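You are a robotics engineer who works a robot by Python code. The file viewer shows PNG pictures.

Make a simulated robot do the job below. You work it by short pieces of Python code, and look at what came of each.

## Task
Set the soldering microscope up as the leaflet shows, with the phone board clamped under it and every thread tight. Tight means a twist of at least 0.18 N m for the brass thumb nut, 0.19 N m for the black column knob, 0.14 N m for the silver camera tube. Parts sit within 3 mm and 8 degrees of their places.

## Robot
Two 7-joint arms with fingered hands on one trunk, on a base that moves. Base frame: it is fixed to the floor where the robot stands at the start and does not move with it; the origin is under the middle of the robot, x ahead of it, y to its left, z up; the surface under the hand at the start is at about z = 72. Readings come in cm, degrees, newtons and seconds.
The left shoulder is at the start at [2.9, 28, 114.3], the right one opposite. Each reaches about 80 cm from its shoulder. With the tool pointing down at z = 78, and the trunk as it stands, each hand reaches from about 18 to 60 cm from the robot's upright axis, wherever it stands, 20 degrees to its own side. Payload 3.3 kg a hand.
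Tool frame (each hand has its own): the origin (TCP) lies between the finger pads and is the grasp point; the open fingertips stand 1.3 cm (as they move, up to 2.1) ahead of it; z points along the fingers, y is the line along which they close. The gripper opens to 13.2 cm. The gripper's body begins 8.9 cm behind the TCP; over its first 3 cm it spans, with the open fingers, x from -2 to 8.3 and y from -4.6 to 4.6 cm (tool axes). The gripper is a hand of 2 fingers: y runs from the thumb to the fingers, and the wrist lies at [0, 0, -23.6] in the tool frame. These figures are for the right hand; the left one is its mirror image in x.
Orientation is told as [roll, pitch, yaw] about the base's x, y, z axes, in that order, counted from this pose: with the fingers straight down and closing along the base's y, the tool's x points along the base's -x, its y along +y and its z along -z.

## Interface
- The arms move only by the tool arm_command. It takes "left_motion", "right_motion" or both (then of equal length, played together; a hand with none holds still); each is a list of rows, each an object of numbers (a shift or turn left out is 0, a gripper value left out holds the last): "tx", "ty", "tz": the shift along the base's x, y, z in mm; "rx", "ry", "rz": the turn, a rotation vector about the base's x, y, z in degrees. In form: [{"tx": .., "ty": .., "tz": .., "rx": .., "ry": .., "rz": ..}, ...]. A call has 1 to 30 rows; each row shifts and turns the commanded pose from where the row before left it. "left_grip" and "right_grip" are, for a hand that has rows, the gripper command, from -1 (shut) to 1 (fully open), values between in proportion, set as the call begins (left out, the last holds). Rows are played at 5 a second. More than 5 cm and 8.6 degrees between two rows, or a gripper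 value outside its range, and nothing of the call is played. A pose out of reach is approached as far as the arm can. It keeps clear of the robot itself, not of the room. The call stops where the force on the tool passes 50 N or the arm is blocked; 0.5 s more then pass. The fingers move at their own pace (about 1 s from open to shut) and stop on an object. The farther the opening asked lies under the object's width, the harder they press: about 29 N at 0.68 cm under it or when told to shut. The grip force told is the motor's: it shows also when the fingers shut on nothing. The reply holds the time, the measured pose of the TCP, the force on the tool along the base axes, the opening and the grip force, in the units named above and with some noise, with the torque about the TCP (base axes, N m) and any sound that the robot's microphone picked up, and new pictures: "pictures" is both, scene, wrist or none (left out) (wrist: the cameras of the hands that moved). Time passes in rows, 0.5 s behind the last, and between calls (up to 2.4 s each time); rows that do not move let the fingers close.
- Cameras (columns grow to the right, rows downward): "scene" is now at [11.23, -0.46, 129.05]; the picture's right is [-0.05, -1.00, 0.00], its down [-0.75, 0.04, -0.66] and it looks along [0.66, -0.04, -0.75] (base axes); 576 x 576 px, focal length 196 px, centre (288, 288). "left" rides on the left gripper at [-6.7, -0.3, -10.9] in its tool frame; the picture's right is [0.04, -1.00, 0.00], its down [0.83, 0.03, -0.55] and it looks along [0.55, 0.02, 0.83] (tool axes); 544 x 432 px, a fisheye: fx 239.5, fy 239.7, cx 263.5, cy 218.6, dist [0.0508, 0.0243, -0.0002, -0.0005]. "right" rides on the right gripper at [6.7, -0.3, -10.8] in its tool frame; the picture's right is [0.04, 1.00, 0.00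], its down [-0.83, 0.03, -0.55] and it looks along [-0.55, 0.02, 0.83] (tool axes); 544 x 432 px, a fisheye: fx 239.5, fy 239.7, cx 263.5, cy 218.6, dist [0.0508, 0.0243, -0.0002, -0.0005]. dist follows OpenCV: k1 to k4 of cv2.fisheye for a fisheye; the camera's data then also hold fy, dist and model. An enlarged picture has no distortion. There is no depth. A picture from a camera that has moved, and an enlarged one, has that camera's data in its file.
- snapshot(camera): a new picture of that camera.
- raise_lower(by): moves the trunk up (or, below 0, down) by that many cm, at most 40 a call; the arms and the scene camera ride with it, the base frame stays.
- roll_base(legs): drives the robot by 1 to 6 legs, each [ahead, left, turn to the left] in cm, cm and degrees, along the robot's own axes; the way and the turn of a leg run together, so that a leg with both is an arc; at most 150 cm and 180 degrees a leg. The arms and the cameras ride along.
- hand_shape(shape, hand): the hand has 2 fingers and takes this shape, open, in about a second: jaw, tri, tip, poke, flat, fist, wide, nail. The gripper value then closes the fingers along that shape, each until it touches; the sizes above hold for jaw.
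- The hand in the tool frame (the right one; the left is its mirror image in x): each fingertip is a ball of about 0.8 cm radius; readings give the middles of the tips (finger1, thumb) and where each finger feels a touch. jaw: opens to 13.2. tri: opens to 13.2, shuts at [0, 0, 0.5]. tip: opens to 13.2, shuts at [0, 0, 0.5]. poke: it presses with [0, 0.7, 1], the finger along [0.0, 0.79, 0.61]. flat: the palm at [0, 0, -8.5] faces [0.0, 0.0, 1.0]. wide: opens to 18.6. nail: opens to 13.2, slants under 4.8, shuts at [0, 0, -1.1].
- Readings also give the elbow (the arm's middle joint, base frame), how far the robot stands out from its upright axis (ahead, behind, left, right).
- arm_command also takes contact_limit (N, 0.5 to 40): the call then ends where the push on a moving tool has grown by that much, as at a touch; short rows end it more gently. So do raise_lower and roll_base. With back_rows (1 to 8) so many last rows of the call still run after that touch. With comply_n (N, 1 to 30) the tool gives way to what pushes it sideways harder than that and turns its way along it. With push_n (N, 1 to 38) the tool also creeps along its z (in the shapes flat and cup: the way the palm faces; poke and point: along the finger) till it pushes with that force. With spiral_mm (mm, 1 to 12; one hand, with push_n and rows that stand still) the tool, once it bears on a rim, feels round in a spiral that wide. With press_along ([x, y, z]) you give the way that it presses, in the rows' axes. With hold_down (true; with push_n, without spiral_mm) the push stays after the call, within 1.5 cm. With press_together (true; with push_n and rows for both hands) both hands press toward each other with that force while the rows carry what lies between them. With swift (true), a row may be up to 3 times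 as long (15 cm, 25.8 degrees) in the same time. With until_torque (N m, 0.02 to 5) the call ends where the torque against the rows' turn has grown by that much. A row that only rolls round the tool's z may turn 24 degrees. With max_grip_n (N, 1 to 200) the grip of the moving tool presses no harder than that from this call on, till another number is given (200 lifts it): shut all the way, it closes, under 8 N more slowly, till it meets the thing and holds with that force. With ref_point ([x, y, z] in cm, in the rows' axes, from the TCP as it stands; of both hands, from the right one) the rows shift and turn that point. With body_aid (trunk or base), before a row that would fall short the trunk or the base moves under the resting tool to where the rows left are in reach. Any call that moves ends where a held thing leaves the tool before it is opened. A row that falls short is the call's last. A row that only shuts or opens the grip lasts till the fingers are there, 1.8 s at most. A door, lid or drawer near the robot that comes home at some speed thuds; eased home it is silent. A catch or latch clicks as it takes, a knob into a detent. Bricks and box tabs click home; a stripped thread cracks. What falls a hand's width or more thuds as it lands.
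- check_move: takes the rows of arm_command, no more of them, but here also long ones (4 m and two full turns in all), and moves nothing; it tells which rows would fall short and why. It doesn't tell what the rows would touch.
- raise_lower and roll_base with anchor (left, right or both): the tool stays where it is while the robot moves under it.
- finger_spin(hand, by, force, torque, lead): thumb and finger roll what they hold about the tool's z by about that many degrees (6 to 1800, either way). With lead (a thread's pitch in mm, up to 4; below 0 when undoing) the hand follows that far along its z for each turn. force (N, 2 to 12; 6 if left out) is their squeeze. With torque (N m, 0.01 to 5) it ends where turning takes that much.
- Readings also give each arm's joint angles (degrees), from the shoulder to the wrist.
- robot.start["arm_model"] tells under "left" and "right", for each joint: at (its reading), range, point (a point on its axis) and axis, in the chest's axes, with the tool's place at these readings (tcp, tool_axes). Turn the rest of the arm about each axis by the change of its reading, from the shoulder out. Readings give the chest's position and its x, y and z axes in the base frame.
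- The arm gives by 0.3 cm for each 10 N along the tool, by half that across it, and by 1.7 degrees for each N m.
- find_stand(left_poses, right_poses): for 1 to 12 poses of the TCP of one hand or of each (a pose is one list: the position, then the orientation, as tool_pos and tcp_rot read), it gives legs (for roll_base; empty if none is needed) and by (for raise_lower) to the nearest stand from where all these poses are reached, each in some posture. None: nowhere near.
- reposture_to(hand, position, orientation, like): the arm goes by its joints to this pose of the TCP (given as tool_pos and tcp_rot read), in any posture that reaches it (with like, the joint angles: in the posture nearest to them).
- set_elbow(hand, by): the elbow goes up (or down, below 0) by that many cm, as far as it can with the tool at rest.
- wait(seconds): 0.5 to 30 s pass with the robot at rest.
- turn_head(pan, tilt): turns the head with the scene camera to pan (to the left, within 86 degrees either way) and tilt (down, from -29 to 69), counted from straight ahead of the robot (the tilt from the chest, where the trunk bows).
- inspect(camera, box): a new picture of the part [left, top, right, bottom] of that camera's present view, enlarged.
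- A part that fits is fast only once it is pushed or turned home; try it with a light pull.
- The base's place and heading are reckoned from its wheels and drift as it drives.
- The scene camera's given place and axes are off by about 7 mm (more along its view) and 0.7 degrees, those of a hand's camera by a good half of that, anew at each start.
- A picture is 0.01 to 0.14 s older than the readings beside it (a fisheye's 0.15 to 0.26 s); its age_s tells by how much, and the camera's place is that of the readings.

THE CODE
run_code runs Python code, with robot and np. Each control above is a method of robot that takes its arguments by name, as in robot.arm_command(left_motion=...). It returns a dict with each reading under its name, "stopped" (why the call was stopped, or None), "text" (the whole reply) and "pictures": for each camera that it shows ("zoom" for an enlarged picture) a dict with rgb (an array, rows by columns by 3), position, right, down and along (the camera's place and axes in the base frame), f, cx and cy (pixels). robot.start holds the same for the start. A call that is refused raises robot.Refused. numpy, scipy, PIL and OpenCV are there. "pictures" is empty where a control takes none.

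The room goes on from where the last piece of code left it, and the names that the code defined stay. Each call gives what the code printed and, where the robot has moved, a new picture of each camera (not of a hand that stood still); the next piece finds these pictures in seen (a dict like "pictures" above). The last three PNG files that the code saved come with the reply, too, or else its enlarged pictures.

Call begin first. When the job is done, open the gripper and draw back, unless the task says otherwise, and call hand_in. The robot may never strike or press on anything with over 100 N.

Request:
begin()

```text
The code runs in /workdir/runs/start0.
time_s: 0.0
left_tool_pos: [38.49, 14.34, 96.09]
left_tcp_rot: [0.0, 0.1, 0.0]
left_contact_force: [0.0, 0.4, 0.4]
left_ft_torque: [0.01, 0.0, 0.0]
left_gripper_width: 13.2
left_grasp_force: 0.2
left_shape: jaw
left_fingertips: [[0.05, 7.4, 0.49], [0.01, -7.49, 0.48]]
left_joint angles: [119.6, 15.0, -100.0, 98.0, -83.7, 25.4, -97.8]
left_elbow: [28.75, 32.6, 127.15]
right_tool_pos: [38.07, -15.0, 102.02]
right_tcp_rot: [0.0, 0.1, 0.0]
right_contact_force: [0.2, 0.3, 0.4]
right_ft_torque: [-0.01, 0.0, 0.01]
right_gripper_width: 13.2
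right_grasp_force: 0.0
right_shape: jaw
right_fingertips: [[-0.01, 7.42, 0.54], [0.01, -7.4, 0.49]]
right_joint angles: [130.6, 14.6, -103.6, 95.3, -83.7, 36.2, 78.2]
right_elbow: [26.01, -32.57, 131.75]
trunk travel left (down, up): [-42.5, 33.6]
robot x, y, heading: [-0.09, -0.13, 0.1]
stands out: [47.5, 28.0, 38.5, 38.8]
chest position: [1.4, -0.08, 114.25]
chest axes: [[0.9989, 0.0, -0.046], [0.0, 1.0, 0.0], [0.046, 0.0, 0.9989]]
head pan, tilt: [-3.1, 48.4]
at 0 s; pictures: scene, right, left
```

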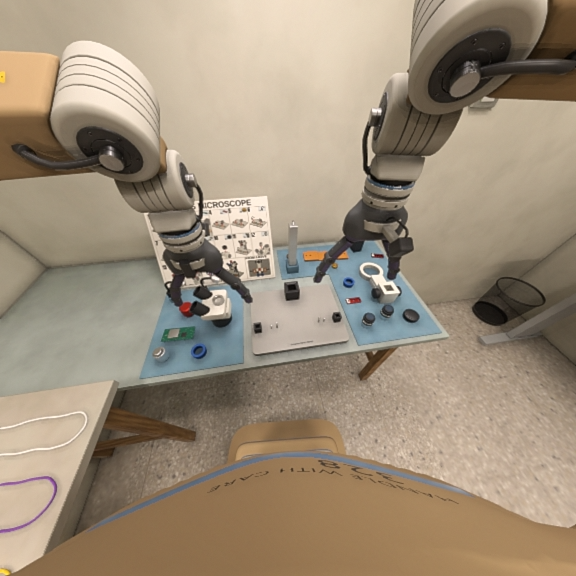

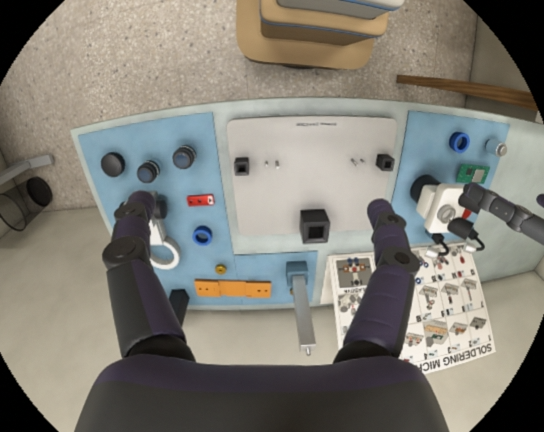

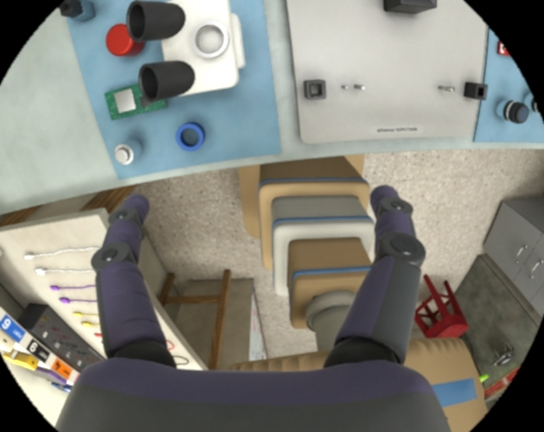

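```python
from PIL import Image
import cv2, time
print(robot.start.keys())
def save(p,name,scale=1):
    im=Image.fromarray(np.asarray(p['rgb']).astype(np.uint8))
    if scale!=1: im=im.resize((int(im.width*scale),int(im.height*scale)),Image.LANCZOS)
    im.save(name)
r=robot.inspect(camera='scene',box=[140,185,290,305]); 
print(r['text']); print({k:v for k,v in r['pictures']['zoom'].items() if k!='rgb'}, r['pictures']['zoom']['rgb'].shape)
save(r['pictures']['zoom'],'a.png')
r=robot.inspect(camera='right',box=[320,235,505,385]); save(r['pictures']['zoom'],'b.png')
r=robot.inspect(camera='scene',box=[270,210,450,360]); save(r['pictures']['zoom'],'c.png')
print(robot.start['arm_model'])
```

```text
dict_keys(['stopped', 'text', 'time_s', 'left_tool_pos', 'left_tcp_rot', 'left_contact_force', 'left_ft_torque', 'left_gripper_width', 'left_grasp_force', 'left_shape', 'left_fingertips', 'left_joint angles', 'left_elbow', 'right_tool_pos', 'right_tcp_rot', 'right_contact_force', 'right_ft_torque', 'right_gripper_width', 'right_grasp_force', 'right_shape', 'right_fingertips', 'right_joint angles', 'right_elbow', 'trunk travel left (down, up)', 'robot x, y, heading', 'stands out', 'chest position', 'chest axes', 'head pan, tilt', 'pictures', 'arm_model'])
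3.84 times; it has an f, cx and cy of its own
{'position': array([ 11.23,  -0.46, 129.05]), 'right': array([-5.480e-02, -9.985e-01,  2.000e-04]), 'down': array([-0.7488,  0.041 , -0.6615]), 'along': array([ 0.6605, -0.0364, -0.7499]), 'f': 752.6, 'cx': 568.3, 'cy': 453.1, 'age_s': 0.127} (576, 576, 3)
{'left': {'at': [119.62, 14.96, -99.96, 98.0, -83.72, 25.45, -97.84], 'range': [[-66.0, 170.0], [-23.0, 147.0], [-147.0, 147.0], [2.0, 144.0], [-84.0, 84.0], [-115.0, 115.0], [-172.0, 172.0]], 'point': [[1.53, 21.42, 0.08], [1.53, 28.02, 0.08], [8.85, 30.28, 4.28], [26.8, 32.85, 14.02], [32.97, 13.83, 13.57], [36.29, 14.25, 7.34], [36.56, 14.25, 1.84]], 'axis': [[0.0, -1.0, 0.0], [-0.4978, 0.0, 0.8673], [-0.8379, -0.2582, -0.4809], [0.4516, 0.167, -0.8764], [-0.8724, -0.1232, -0.473], [-0.1365, 0.9906, -0.0063], [-0.049, -0.0004, 0.9988]], 'slides': [False, False, False, False, False, False, False], 'tcp': [37.45, 14.26, -16.27], 'tool_axes': [[-0.9988, -0.0003, -0.049], [-0.0003, 1.0, 0.0004], [0.049, 0.0004, -0.9988]]}, 'right': {'at': [130.6, 14.61, -103.61, 95.31, -83.71, 36.18, 78.25], 'range': [[-66.0, 170.0], [-23.0, 147.0], [-147.0, 147.0], [2.0, 144.0], [-84.0, 84.0], [-115.0, 115.0], [-172.0, 172.0]], 'point': [[1.53, -21.41, 0.08], [1.53, -28.02, 0.08], [7.93, -30.22, 5.61], [23.81, -32.7, 18.46], [31.31, -14.16, 18.73], [35.68, -15.02, 13.22], [35.95, -15.02, 7.73]], 'axis': [[0.0, -1.0, 0.0], [0.6539, 0.0, -0.7566], [0.7321, -0.2523, 0.6327], [-0.5906, 0.2277, 0.7742], [0.7604, -0.1642, 0.6284], [0.2038, 0.979, 0.0091], [0.0489, -0.0008, -0.9988]], 'slides': [False, False, False, False, False, False, False], 'tcp': [36.83, -15.04, -10.39], 'tool_axes': [[-0.9988, 0.0003, -0.0489], [0.0003, 1.0, -0.0008], [0.0489, -0.0008, -0.9988]]}}
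at 0 s; pictures: a.png, b.png, c.png
```

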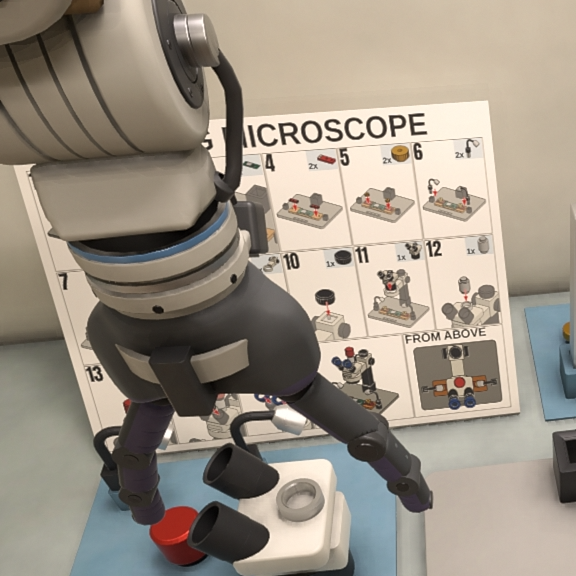

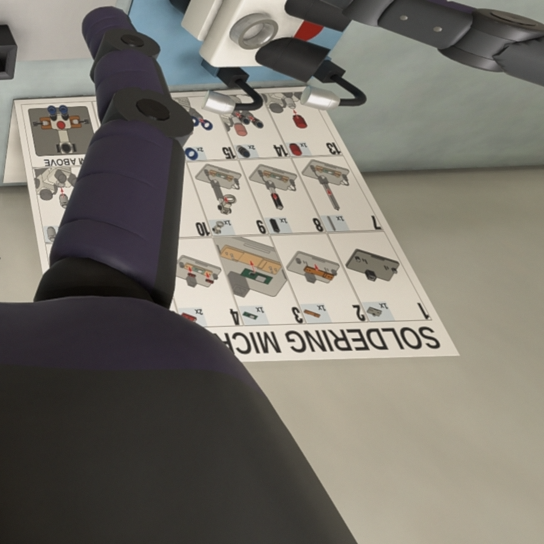

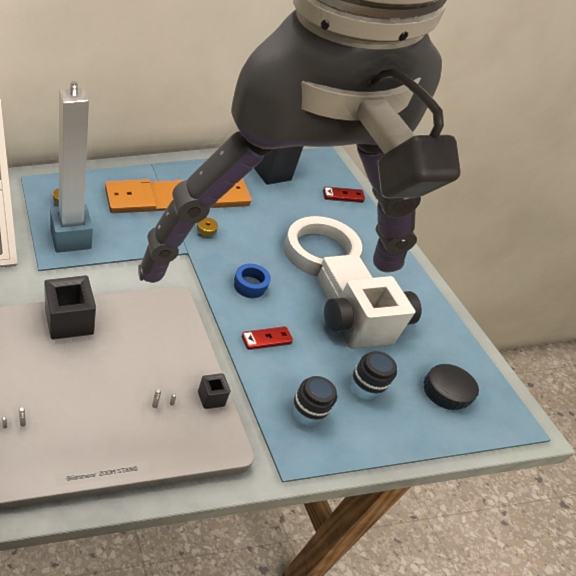

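```python
from scipy.spatial.transform import Rotation as Rot
R0=np.diag([-1.,1,-1])
def rpy2R(rpy): return Rot.from_euler('xyz',rpy,degrees=True).as_matrix()@R0
def R2rpy(R): return Rot.from_matrix(R@R0.T).as_euler('xyz',degrees=True)
S={'last':robot.start}
def upd(r):
    if 'left_tool_pos' in r or 'right_tool_pos' in r:
        d=dict(S['last']); d.update(r); S['last']=d
    return r
def pose(h):
    r=S['last']; return np.array(r[h+'_tool_pos'],float), rpy2R(r[h+'_tcp_rot'])
def rows_between(p0,Ra,p1,Rb,step=3.0,rstep=7.0,minrows=1):
    d=np.array(p1,float)-p0
    rv=Rot.from_matrix(Rb@Ra.T).as_rotvec(degrees=True)
    n=int(max(minrows,np.ceil(np.linalg.norm(d)/step),np.ceil(np.linalg.norm(rv)/rstep)))
    return [dict(tx=float(d[0]*10/n),ty=float(d[1]*10/n),tz=float(d[2]*10/n),rx=float(rv[0]/n),ry=float(rv[1]/n),rz=float(rv[2]/n)) for _ in range(n)]
def brief(h,r=None):
    r=r or S['last']
    print(h,'pos',r[h+'_tool_pos'],'rot',r[h+'_tcp_rot'],'F',r[h+'_contact_force'],'T',r[h+'_ft_torque'],'w',r[h+'_gripper_width'],'gf',r[h+'_grasp_force'],'stop:',r.get('stopped'))
def cmd(h,rows,grip=None,**kw):
    a={h+'_motion':rows}
    if grip is not None: a[h+'_grip']=float(grip)
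    a.update(kw)
    return upd(robot.arm_command(**a))
def goto(h,p=None,rpy=None,R=None,step=3.0,rstep=7.0,grip=None,quiet=False,**kw):
    p0,Ra=pose(h)
    if p is None: p=p0
    Rb=R if R is not None else (rpy2R(rpy) if rpy is not None else Ra)
    rows=rows_between(p0,Ra,p,Rb,step,rstep)
    r=None
    for i in range(0,len(rows),30):
        r=cmd(h,rows[i:i+30],grip,**kw)
        if r['stopped']: break
    if not quiet: brief(h)
    return r
r=goto('left',[32,42,100],[0,0,0])
print(r['text'])
r=robot.inspect(camera='scene',box=[140,185,290,305]); save(r['pictures']['zoom'],'a.png',1.5)
```

```text
left pos [31.74, 42.3, 100.17] rot [0.0, 0.1, 0.0] F [-0.3, -0.1, 0.6] T [0.01, 0.01, 0.01] w 13.2 gf 0.0 stop: None
time_s: 3.1
left_tool_pos: [31.74, 42.3, 100.17]
left_tcp_rot: [0.0, 0.1, 0.0]
left_contact_force: [-0.3, -0.1, 0.6]
left_ft_torque: [0.01, 0.01, 0.01]
left_gripper_width: 13.2
left_grasp_force: 0.0
left_shape: jaw
left_fingertips: [[0.05, 7.4, 0.49], [0.01, -7.49, 0.48]]
left_joint angles: [158.1, 55.0, -140.7, 114.0, -85.1, 32.6, -135.5]
left_elbow: [12.54, 50.86, 129.99]
right_tool_pos: [38.19, -14.79, 102.11]
right_tcp_rot: [-0.1, 0.1, 0.0]
right_contact_force: [0.2, 0.5, -0.2]
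right_ft_torque: [-0.02, 0.02, -0.01]
right_gripper_width: 13.2
right_grasp_force: 0.0
right_shape: jaw
right_fingertips: [[-0.01, 7.42, 0.54], [0.01, -7.4, 0.49]]
right_joint angles: [130.6, 14.5, -103.8, 94.9, -83.7, 36.3, 77.8]
right_elbow: [26.13, -32.71, 131.61]
left joints allow a turn about the tool's z of: [30.0, -300.0]
trunk travel left (down, up): [-42.5, 33.6]
robot x, y, heading: [-0.09, -0.13, 0.1]
stands out: [42.6, 28.0, 58.6, 38.6]
chest position: [1.32, 0.17, 114.36]
chest axes: [[0.999, 0.0, -0.0455], [-0.0001, 1.0, -0.0013], [0.0455, 0.0013, 0.999]]
head pan, tilt: [-3.1, 48.4]
at 3 s; pictures: scene, left, a.png
```

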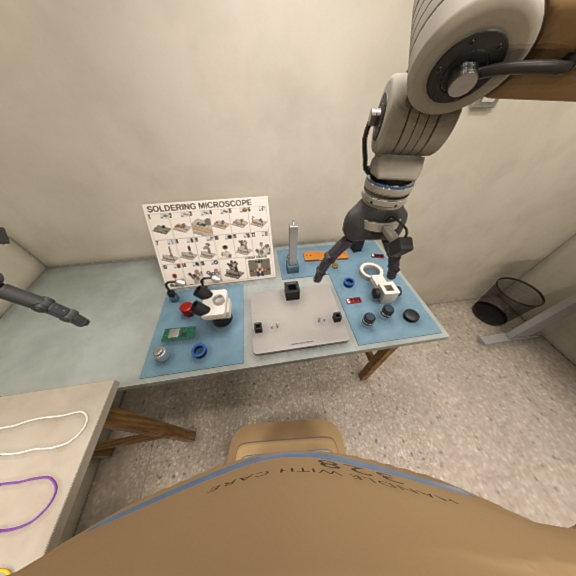

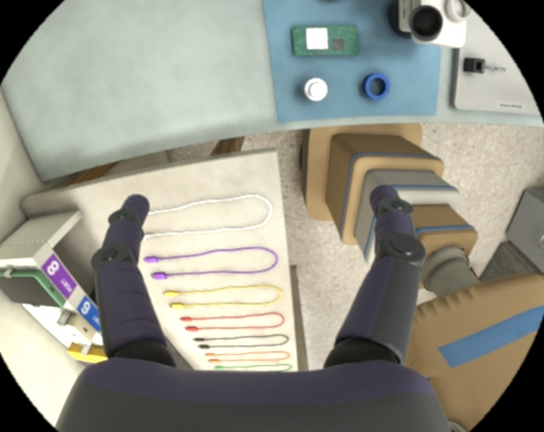

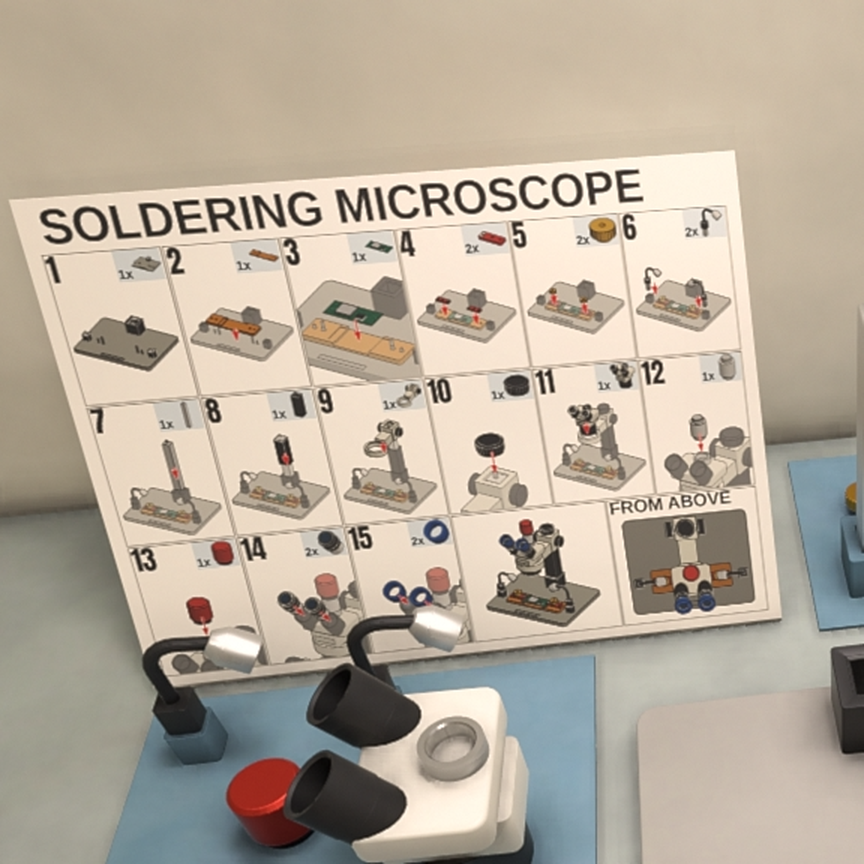

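```python
def ray(c,u,v):
    if c.get('model')=='fisheye' or ('dist' in c and c['dist'] is not None):
        K=np.array([[c['f'],0,c['cx']],[0,c.get('fy',c['f']),c['cy']],[0,0,1.]])
        xd=np.array([(u-c['cx'])/c['f'],(v-c['cy'])/c.get('fy',c['f'])]); td=np.linalg.norm(xd); k=c['dist']; t=td
        for _ in range(20):
            f=t*(1+k[0]*t**2+k[1]*t**4+k[2]*t**6+k[3]*t**8)-td
            t-=f/(1+3*k[0]*t**2+5*k[1]*t**4+7*k[2]*t**6+9*k[3]*t**8)
        s=np.sin(t)/max(td,1e-9); d=np.array([xd[0]*s,xd[1]*s,np.cos(t)])
    else:
        d=np.array([(u-c['cx'])/c['f'],(v-c['cy'])/c['f'],1.])
    w=d[0]*np.array(c['right'])+d[1]*np.array(c['down'])+d[2]*np.array(c['along'])
    return np.array(c['position'],float), w/np.linalg.norm(w)
def onz(c,u,v,z):
    o,d=ray(c,u,v); return o+d*(z-o[2])/d[2]
def proj(c,P):
    q=np.array(P,float)-np.array(c['position']); x,y,z=q@np.array(c['right']),q@np.array(c['down']),q@np.array(c['along'])
    if 'dist' in c and c['dist'] is not None:
        rr=np.hypot(x,y); t=np.arctan2(rr,z); k=c['dist']; td=t*(1+k[0]*t**2+k[1]*t**4+k[2]*t**6+k[3]*t**8)
        return np.array([c['cx']+c['f']*td*x/max(rr,1e-9),c['cy']+c.get('fy',c['f'])*td*y/max(rr,1e-9)])
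    return np.array([c['cx']+c['f']*x/z,c['cy']+c['f']*y/z])
def tri(obs):
    A=np.zeros((3,3));b=np.zeros(3);rs=[]
    for c,u,v in obs:
        o,d=ray(c,u,v);M=np.eye(3)-np.outer(d,d);A+=M;b+=M@o;rs.append((o,M))
    P=np.linalg.solve(A,b); return P,[round(float(np.linalg.norm(M@(P-o))),3) for o,M in rs]
np.set_printoptions(precision=3,suppress=True)
print({k:v for k,v in seen['left'].items() if k!='rgb'})
sc=seen['scene']
for n,(u,v) in dict(leafBL=(163,293),leafBR=(275,278),plateFL=(253,355),plateFR=(349,341),plateBL=(251,290),tblFR=(449,339),tblF=(120,389),col=(293,272),head=(222,322),knob=(411,316),tube=(161,356),sleeve=(357,248),othertable=(115,381)).items():
    print(n,onz(sc,u,v,72))
for i,b in enumerate([[140,195,215,270],[205,190,280,265],[200,230,280,310]]):
    r=robot.inspect(camera='scene',box=b); save(r['pictures']['zoom'],f'z{i}.png',1.5)
```

```text
{'position': array([ 38.6 ,  41.96, 111.1 ]), 'right': array([-0.042, -0.999,  0.002]), 'down': array([-0.831,  0.035,  0.555]), 'along': array([-0.555,  0.022, -0.832]), 'f': 239.5, 'cx': 263.5, 'cy': 218.6, 'fy': 239.7, 'dist': array([ 0.051,  0.024, -0.   , -0.001]), 'model': 'fisheye', 'age_s': 0.209}
leafBL [61.447 44.347 72.   ]
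leafBR [67.142  1.852 72.   ]
plateFL [35.386  8.748 72.   ]
plateFR [ 38.279 -21.016  72.   ]
plateBL [61.177 11.14  72.   ]
tblFR [ 37.245 -52.775  72.   ]
tblF [27.971 43.541 72.   ]
col [70.252 -5.706 72.   ]
head [47.385 19.882 72.   ]
knob [ 46.3   -44.815  72.   ]
tube [36.557 35.995 72.   ]
sleeve [ 84.963 -37.177  72.   ]
othertable [30.108 45.929 72.   ]
at 3 s; pictures: z0.png, z1.png, z2.png
```

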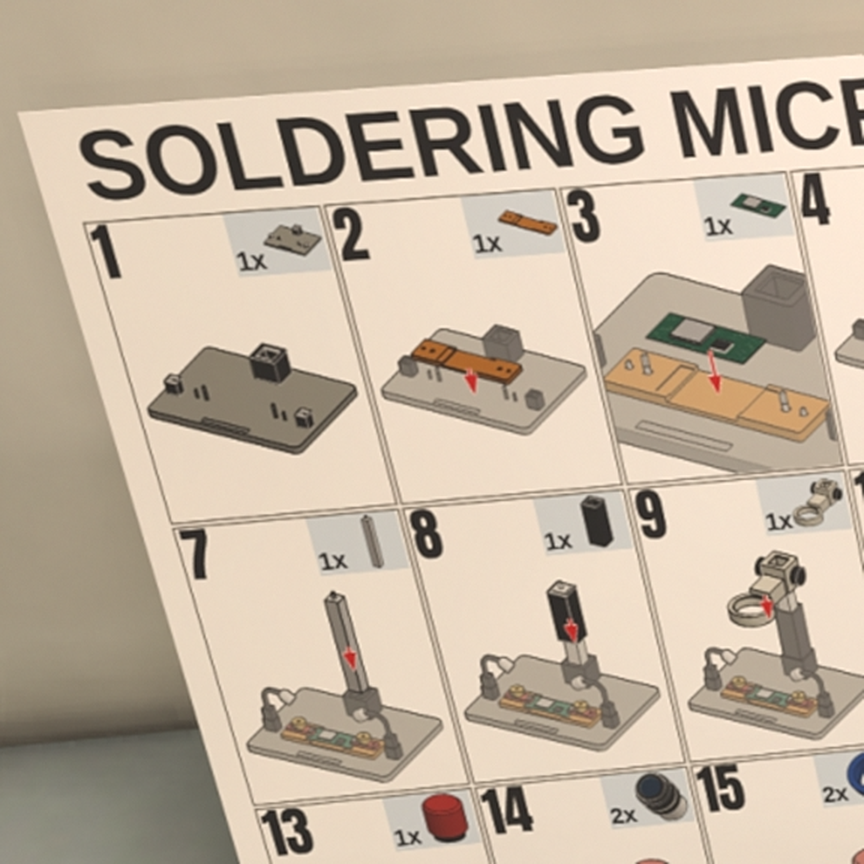

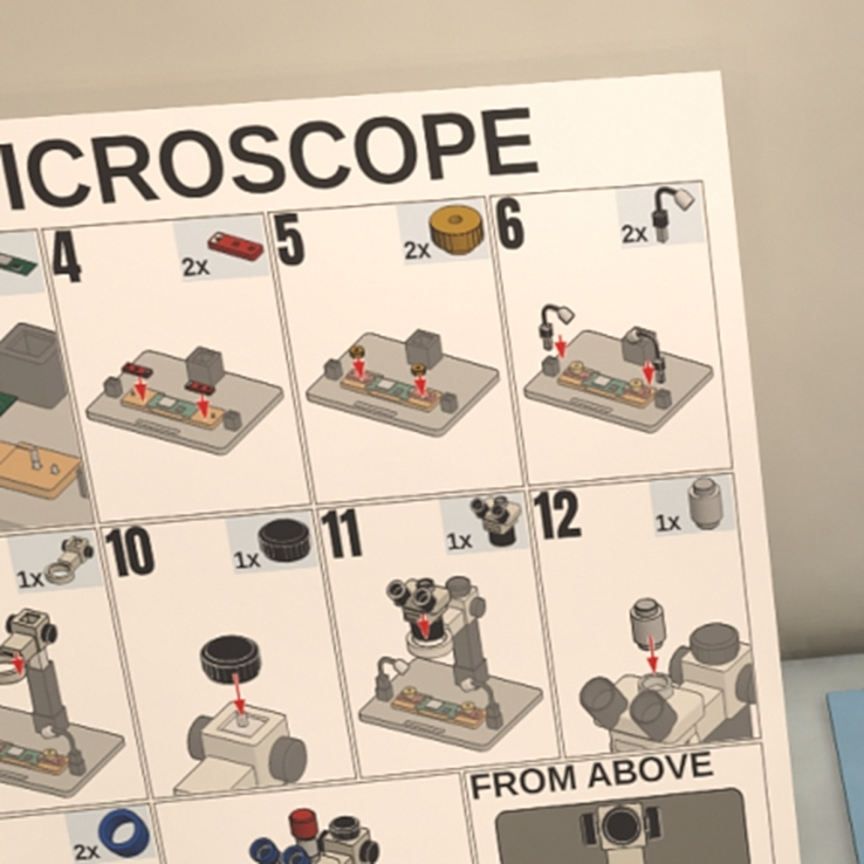

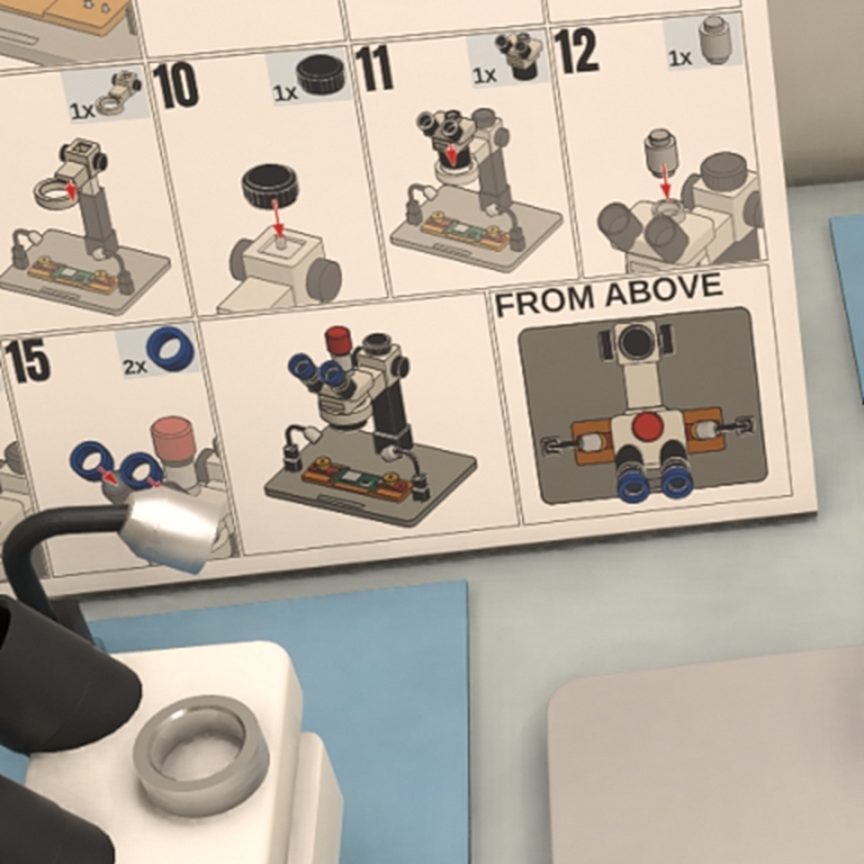

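```python
P={}
def zoom(cam,box,name=None,scale=1.5,key=None):
    r=robot.inspect(camera=cam,box=[int(round(b)) for b in box]); p=r['pictures']['zoom']
    if name: save(p,name,scale)
    P[key or name]=p
    return p
zoom('right',[80,130,240,290],'r1.png',key='r_a')
zoom('right',[215,105,415,260],'r2.png',key='r_b')
zoom('right',[160,220,340,370],'r3.png',key='r_c')
```

```text
at 3 s; pictures: r1.png, r2.png, r3.png
```

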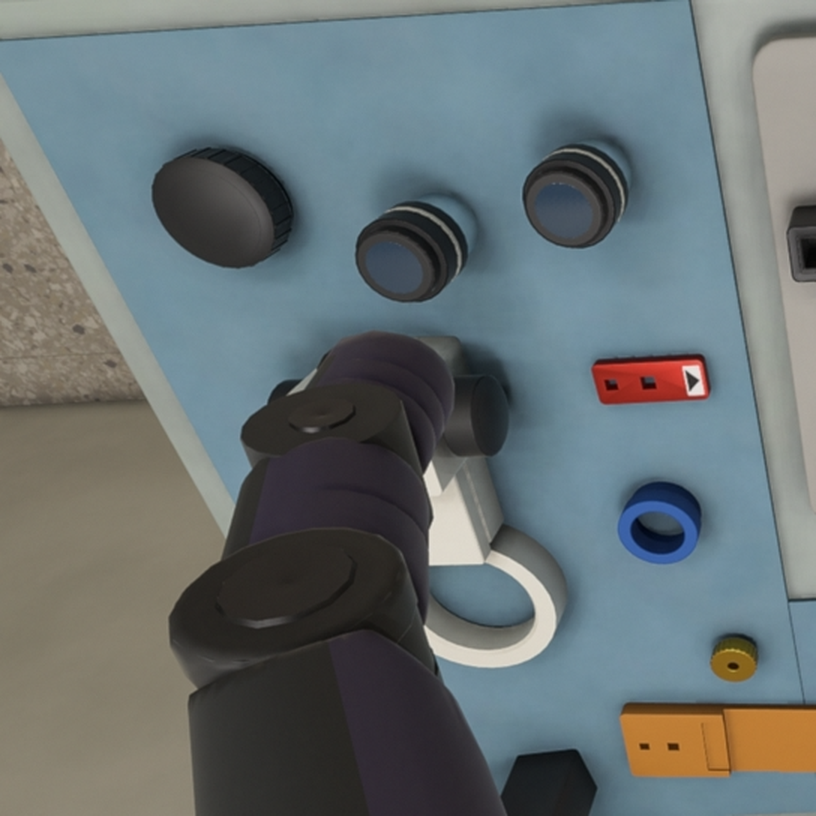

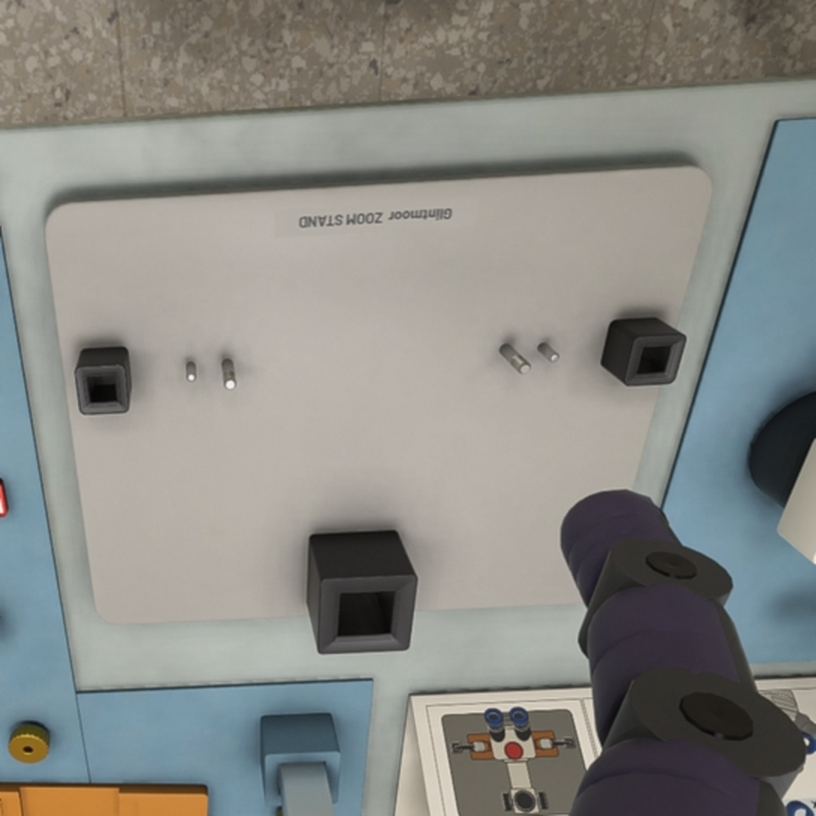

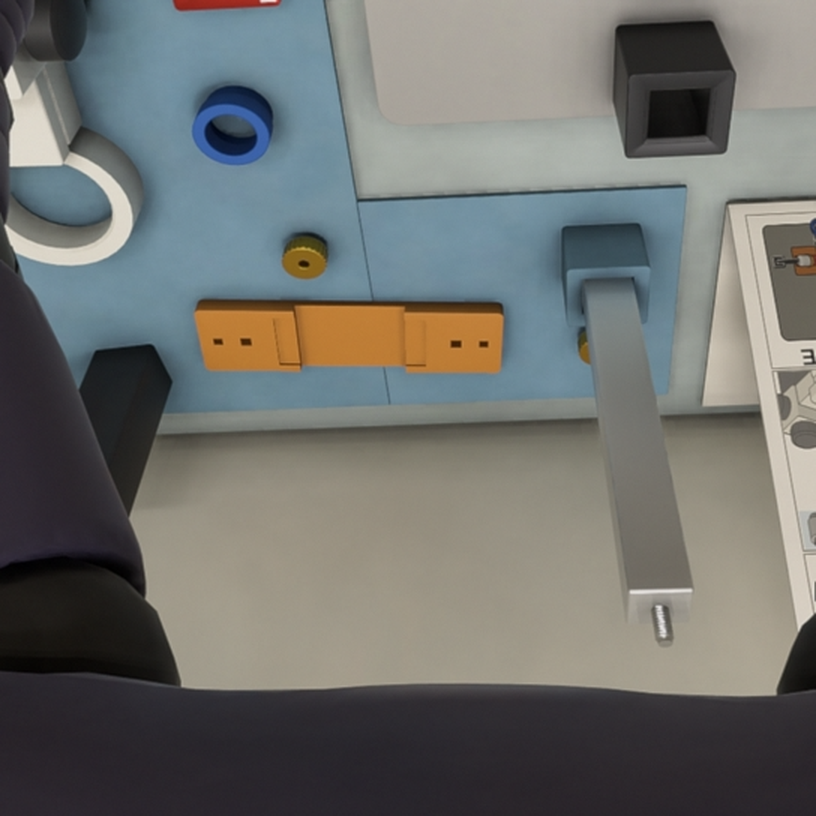

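```python
r=goto('right',[30,-42,102],[0,0,0])
zoom('scene',[275,205,395,305],'s1.png',key='s_a')
zoom('scene',[335,245,435,345],'s2.png',key='s_b')
zoom('scene',[140,265,250,375],'s3.png',key='s_c')
```

```text
right pos [29.95, -42.17, 101.81] rot [0.0, 0.1, 0.0] F [0.3, -0.5, -0.3] T [0.0, 0.0, 0.0] w 13.2 gf 0.1 stop: None
at 6 s; pictures: scene, right, s1.png, s2.png, s3.png
```

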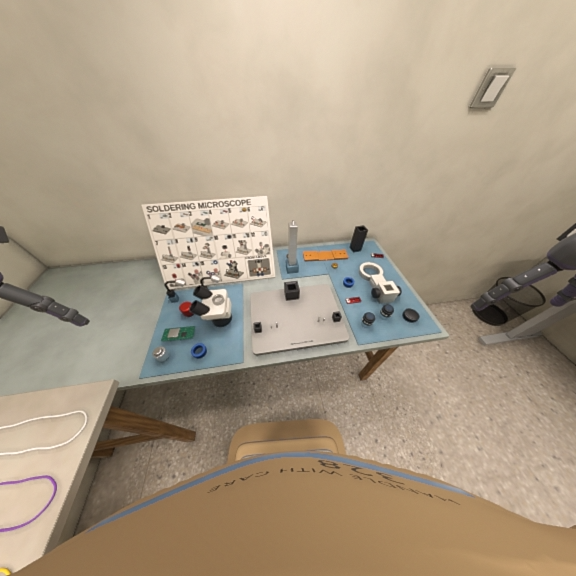

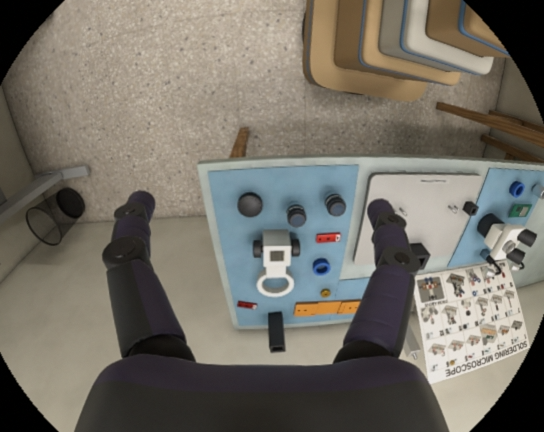

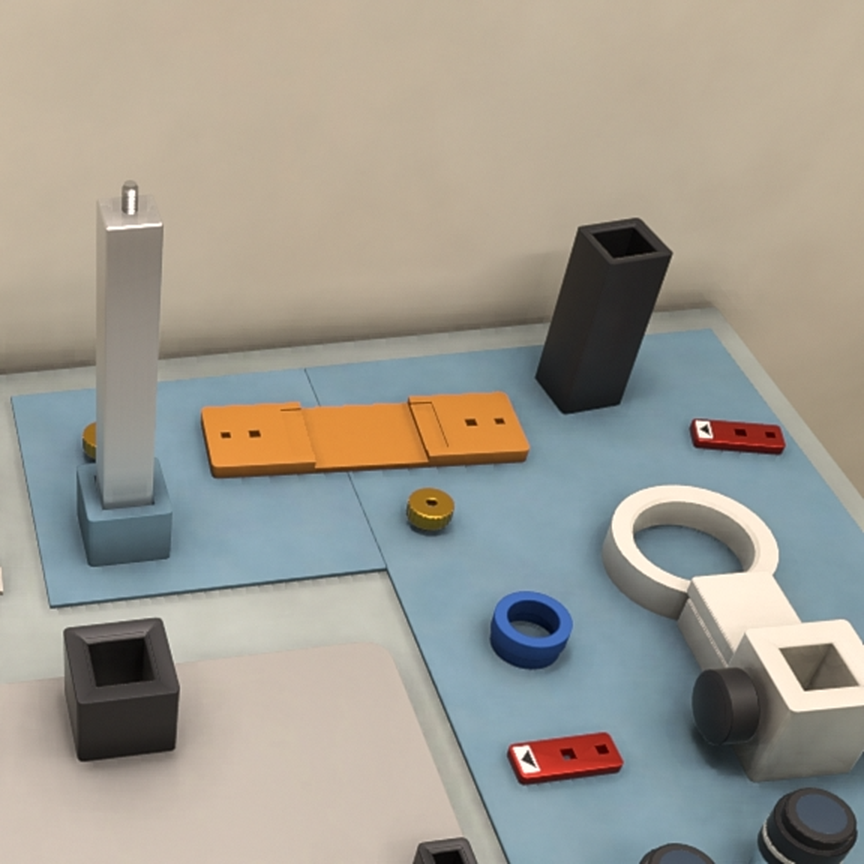

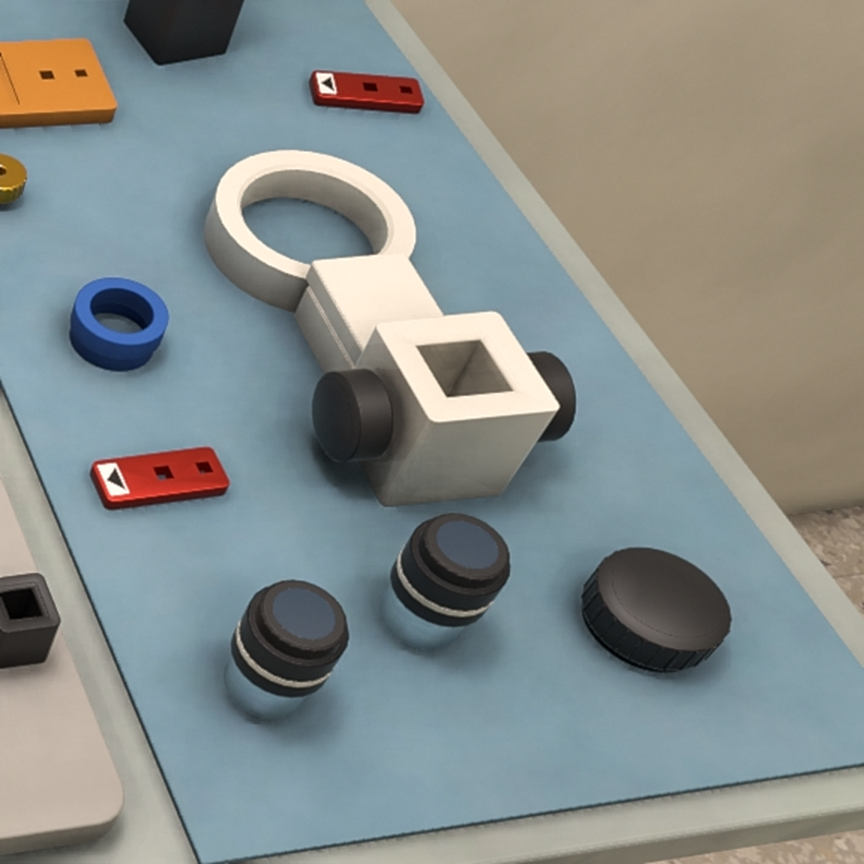

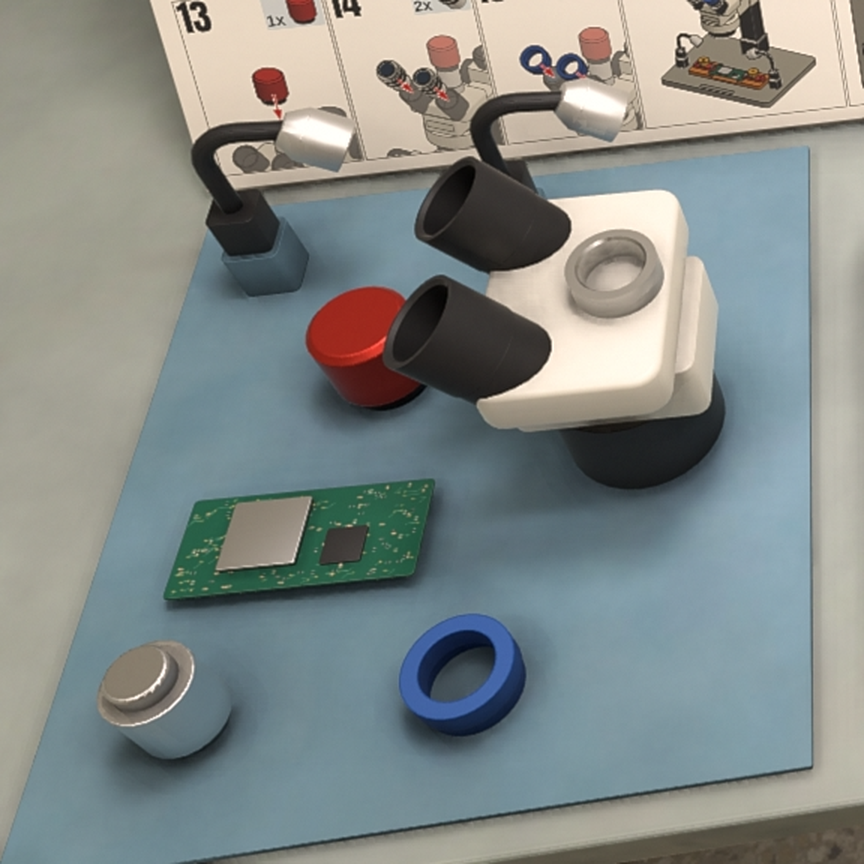

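```python
sc=seen['scene']; c=P['s_a']
def Z(c,u,v,z,s=1.5): return onz(c,(u+0.5)/s-0.5,(v+0.5)/s-0.5,z)
for n,(u,v,z) in dict(trayL=(210,440,73),trayR=(520,425,73),nut1=(430,503,73),nut2=(95,435,73),sleeve=(585,390,72),clamp2=(738,433,72.5),clamp1=(566,754,72.5),wall1=(0,375,72),wall2=(710,310,72),colbase=(128,560,72)).items():
    print(n,Z(c,u,v,z))
print('base front',onz(sc,290,422,25),onz(sc,290,422,35))
for p in ([79,-21,73],[84,-37,80],[79,-47,73],[78,-4,73],[70,-5.7,88]):
    try:
        r=robot.find_stand(right_poses=[p+[0,0,0]]); print(p,r['text'])
    except Exception as e: print(e)
r=robot.check_move(right_motion=[dict(tx=490,ty=210,tz=-280)]); print(r['text'])
zoom('right',[290,0,540,160],'r1.png',key='tmp')
```

```text
trayL [ 79.031 -11.375  73.   ]
trayR [ 79.432 -30.889  73.   ]
nut1 [ 72.542 -23.726  73.   ]
nut2 [79.902 -4.302 73.   ]
sleeve [ 83.984 -36.593  72.   ]
clamp2 [ 78.518 -44.614  72.5  ]
clamp1 [ 53.927 -26.793  72.5  ]
wall1 [87.669  1.554 72.   ]
wall2 [ 92.393 -47.845  72.   ]
colbase [69.726 -5.652 72.   ]
base front [24.014 -2.065 25.   ] [22.771 -1.909 35.   ]
[79, -21, 73] legs: [[15.0, 0.0, 0.0], [0.0, 0.0, 30.0]]
by: -20.0
[84, -37, 80] legs: [[22.5, -22.5, 0.0], [0.0, 0.0, 30.0]]
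by: -20.0
[79, -47, 73] legs: [[22.5, -15.0, 0.0], [0.0, 0.0, 15.0]]
by: -20.0
[78, -4, 73] legs: [[15.0, 7.5, 0.0], [0.0, 0.0, 30.0]]
by: -20.0
[70, -5.7, 88] legs: [[15.0, 15.0, 0.0], [0.0, 0.0, 15.0]]
by: 0.0
right hand would fall short: row 1 (row 1: joint 3 at its end (1 is at the shoulder); short by 29.6 cm and 0.0 degrees; no clear posture reaches the last pose from here; it does with the base 30.0 cm ahead and 0.0 to the left; with body_aid the robot looks for a place from which the rows are in reach)
right fingertips at the last pose, as now bent (base frame): [[78.7, -13.9, 73.5], [78.7, -28.7, 73.5]]
at 6 s; pictures: scene, r1.png
```

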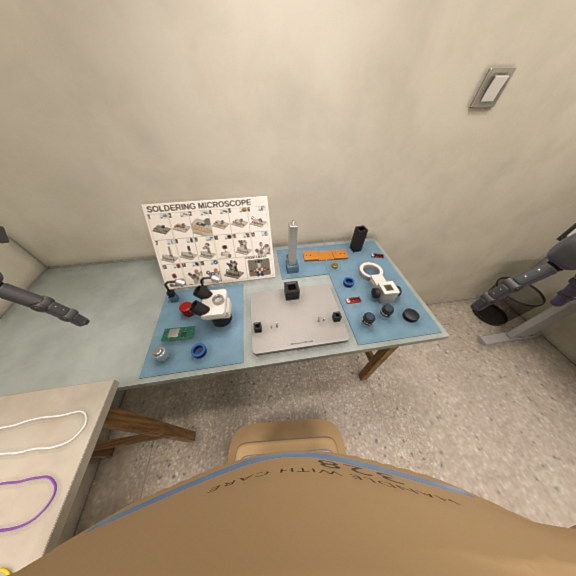

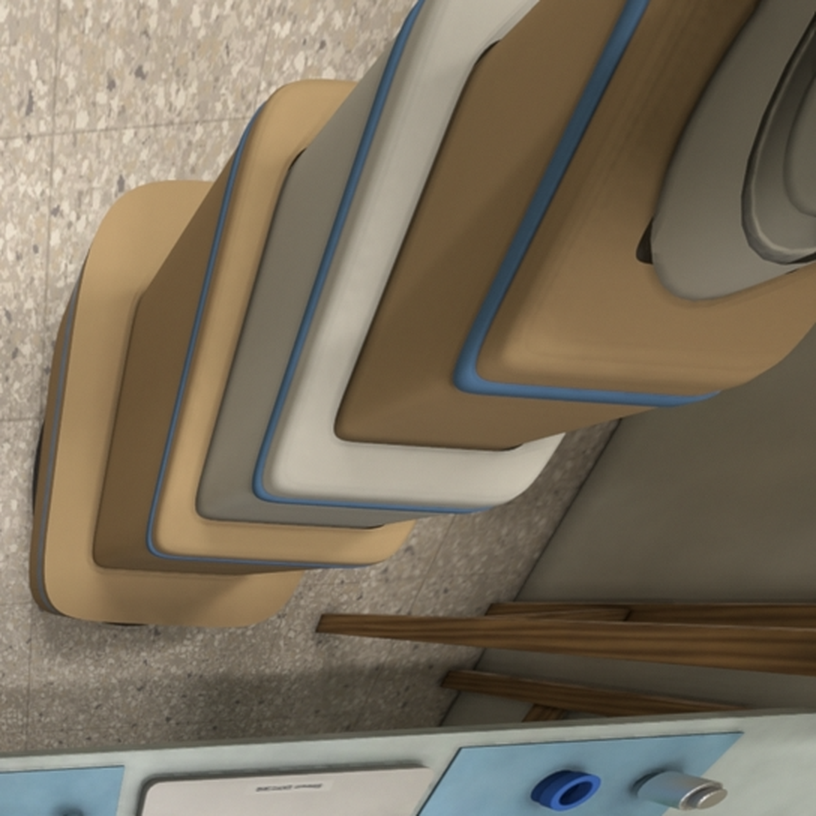

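```python
def chk(h,p,rpy=None,R=None,frm=None):
    p0,Ra=pose(h)
    Rb=R if R is not None else (rpy2R(rpy) if rpy is not None else Ra)
    rows=rows_between(p0,Ra,p,Rb,step=10,rstep=20)
    r=robot.check_move(**{h+'_motion':rows}); return r['text']
def still(h,n=1,**kw): return cmd(h,[dict(tx=0)]*n,**kw)
CAL={'right':[],'left':[]}
def calview(h,boxes):
    r=upd(robot.wait(seconds=0.5))
    p,R=pose(h)
    pics=[]
    for b in boxes:
        rr=robot.inspect(camera=h,box=b); pics.append(rr['pictures']['zoom'])
    CAL[h].append(dict(p=p,R=R,pics=pics))
BOX=[[x,y,x+150,y+150] for x in (70,197,324) for y in (60,200)]
t=time.time(); calview('right',BOX); print(time.time()-t)
print({k:v for k,v in CAL['right'][0]['pics'][0].items() if k!='rgb'})
for p,rpy in (([45,-10,100],[0,0,0]),([45,5,100],[0,0,30]),([45,0,100],[0,0,70]),([45,-10,100],[0,0,-50]),([45,-10,100],[0,-25,20]),([40,-10,100],[20,0,0])):
    print(p,rpy,chk('right',p,rpy)[:300])
```

```text
8.589083433151245
{'position': array([ 23.27, -42.32, 112.59]), 'right': array([-0.041,  0.999, -0.001]), 'down': array([0.833, 0.035, 0.552]), 'along': array([ 0.551,  0.022, -0.834]), 'f': 566.4, 'cx': 647.7, 'cy': 547.4, 'age_s': 0.193}
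[45, -10, 100] [0, 0, 0] every row is in reach
right fingertips at the last pose, as now bent (base frame): [[44.8, -2.7, 99.7], [44.8, -17.5, 99.7]]
[45, 5, 100] [0, 0, 30] right hand would fall short: row 5 (row 5: the arm would meet the robot's body; short by 9.4 cm and 6.0 degrees; no clear posture reaches the last pose from here; it does with the base 7.1 cm ahead and 7.1 to the left; it does with the tool turned by [29.0, -8.0, 0.0] degrees about the base axes; wi
[45, 0, 100] [0, 0, 70] right hand would fall short: row 5 (row 5: the arm would meet the robot's body; short by 4.9 cm and 8.0 degrees; no clear posture reaches the last pose from here; it does with the base 10.0 cm ahead and 0.0 to the left; it does with the tool turned by [14.0, 6.0, 0.0] degrees about the base axes; wi
[45, -10, 100] [0, 0, -50] every row is in reach
right fingertips at the last pose, as now bent (base frame): [[50.5, -5.3, 99.7], [39.2, -14.8, 99.7]]
[45, -10, 100] [0, -25, 20] every row is in reach
right fingertips at the last pose, as now bent (base frame): [[42.5, -3.1, 99.8], [47.6, -17.0, 99.8]]
[40, -10, 100] [20, 0, 0] every row is in reach
right fingertips at the last pose, as now bent (base frame): [[39.8, -3.0, 102.3], [39.8, -16.9, 97.2]]
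at 6 s; pictures: scene, 031_zoom.png, 032_zoom.png, 033_zoom.png
```

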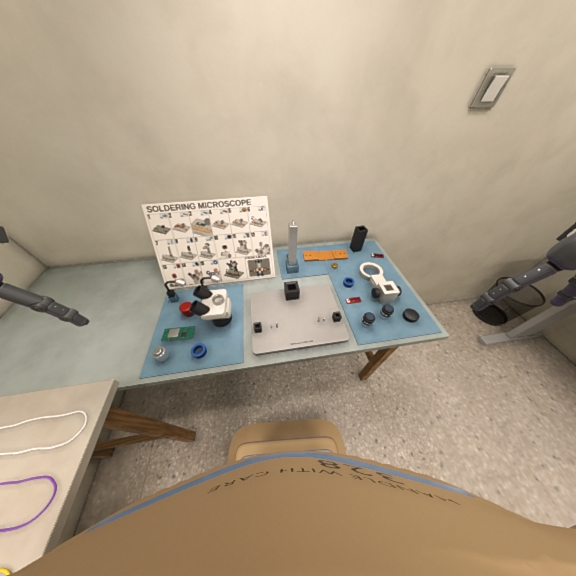

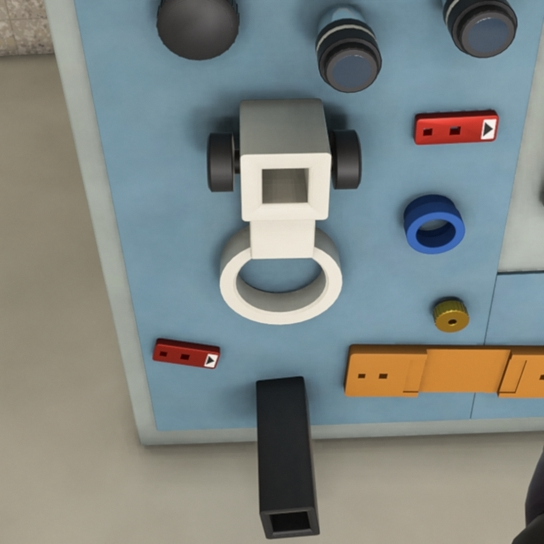

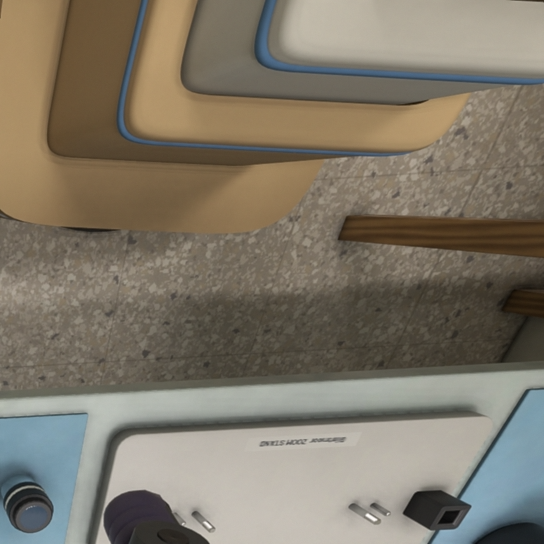

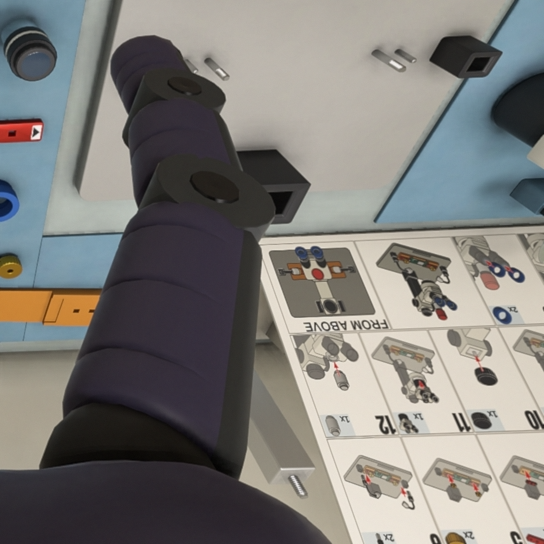

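```python
def safe_goto(h,p,rpy=None,R=None,**kw):
    t=chk(h,p,rpy,R)
    if not t.startswith('every row'):
        print('NOT REACHABLE',p,rpy,t[:400]); return None
    return goto(h,p,rpy,R,**kw)
for p,rpy in (([45,-10,100],[0,0,0]),([45,-10,100],[0,0,-50]),([45,-10,100],[0,-25,20]),([40,-10,100],[20,0,0]),([42,-10,90],[0,0,45]),([44,-12,90],[0,0,90]),([42,-10,86],[0,0,0]),([42,-10,88],[0,0,-80]),([46,-5,88],[20,-25,30])):
    r=safe_goto('right',p,rpy)
    if r is not None and not r['stopped']:
        calview('right',BOX); print(S['last']['right_joint angles'])
    elif r is not None: break
zoom('right',[200,130,360,290],'r1.png',key='tmp')
```

```text
right pos [44.92, -10.05, 99.93] rot [-0.1, 0.0, 0.0] F [0.4, -0.2, 0.4] T [0.0, 0.02, -0.03] w 13.2 gf 0.2 stop: None
[132.2, -4.8, -127.4, 70.3, -65.2, 50.2, 73.0]
right pos [44.86, -10.22, 100.21] rot [0.3, -0.1, -50.0] F [-0.5, -0.8, -0.1] T [0.0, 0.03, 0.02] w 13.2 gf 0.1 stop: None
[130.0, -3.5, -122.4, 68.6, -72.2, 46.8, 118.5]
right pos [45.04, -10.0, 100.05] rot [0.0, -24.9, 20.0] F [0.1, 0.8, -0.7] T [0.04, 0.0, 0.02] w 13.2 gf 0.0 stop: None
[139.1, 12.5, -121.0, 109.2, -50.2, 12.4, 78.0]
right pos [39.87, -9.89, 99.92] rot [19.9, -0.3, 0.4] F [1.3, -0.3, -0.1] T [0.04, 0.03, 0.05] w 13.2 gf 0.0 stop: None
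[131.4, 23.1, -115.7, 101.8, -50.1, 35.4, 88.4]
right pos [42.07, -10.03, 90.11] rot [0.0, 0.0, 45.0] F [-1.0, 0.4, -0.2] T [-0.04, 0.0, 0.01] w 13.2 gf 0.0 stop: None
[125.5, -0.8, -129.6, 88.6, -50.4, 33.8, 44.9]
right pos [44.06, -12.1, 89.95] rot [0.1, 0.2, 90.3] F [0.1, 0.4, 0.6] T [-0.02, -0.02, 0.02] w 13.2 gf 0.2 stop: None
[122.5, 1.4, -128.6, 83.5, -55.6, 33.8, -7.9]
right pos [42.13, -10.17, 86.07] rot [-0.1, 0.0, 0.1] F [0.5, 1.3, 0.7] T [-0.01, 0.03, 0.01] w 13.2 gf 0.2 stop: None
[108.4, 3.9, -111.4, 82.6, -71.8, 18.2, 78.5]
right pos [41.89, -9.89, 87.88] rot [-0.2, -0.4, -80.0] F [-0.7, 0.8, -0.6] T [0.03, -0.03, 0.0] w 13.2 gf 0.1 stop: None
[111.5, 3.3, -110.6, 82.8, -73.4, 21.1, 159.1]
right pos [46.02, -4.91, 88.17] rot [20.5, -24.7, 29.6] F [-0.3, 0.1, 0.5] T [0.04, -0.03, 0.02] w 13.2 gf 0.0 stop: None
[112.4, 20.2, -122.5, 97.8, -30.3, 10.3, 49.1]
at 34 s; pictures: scene, right, r1.png
```

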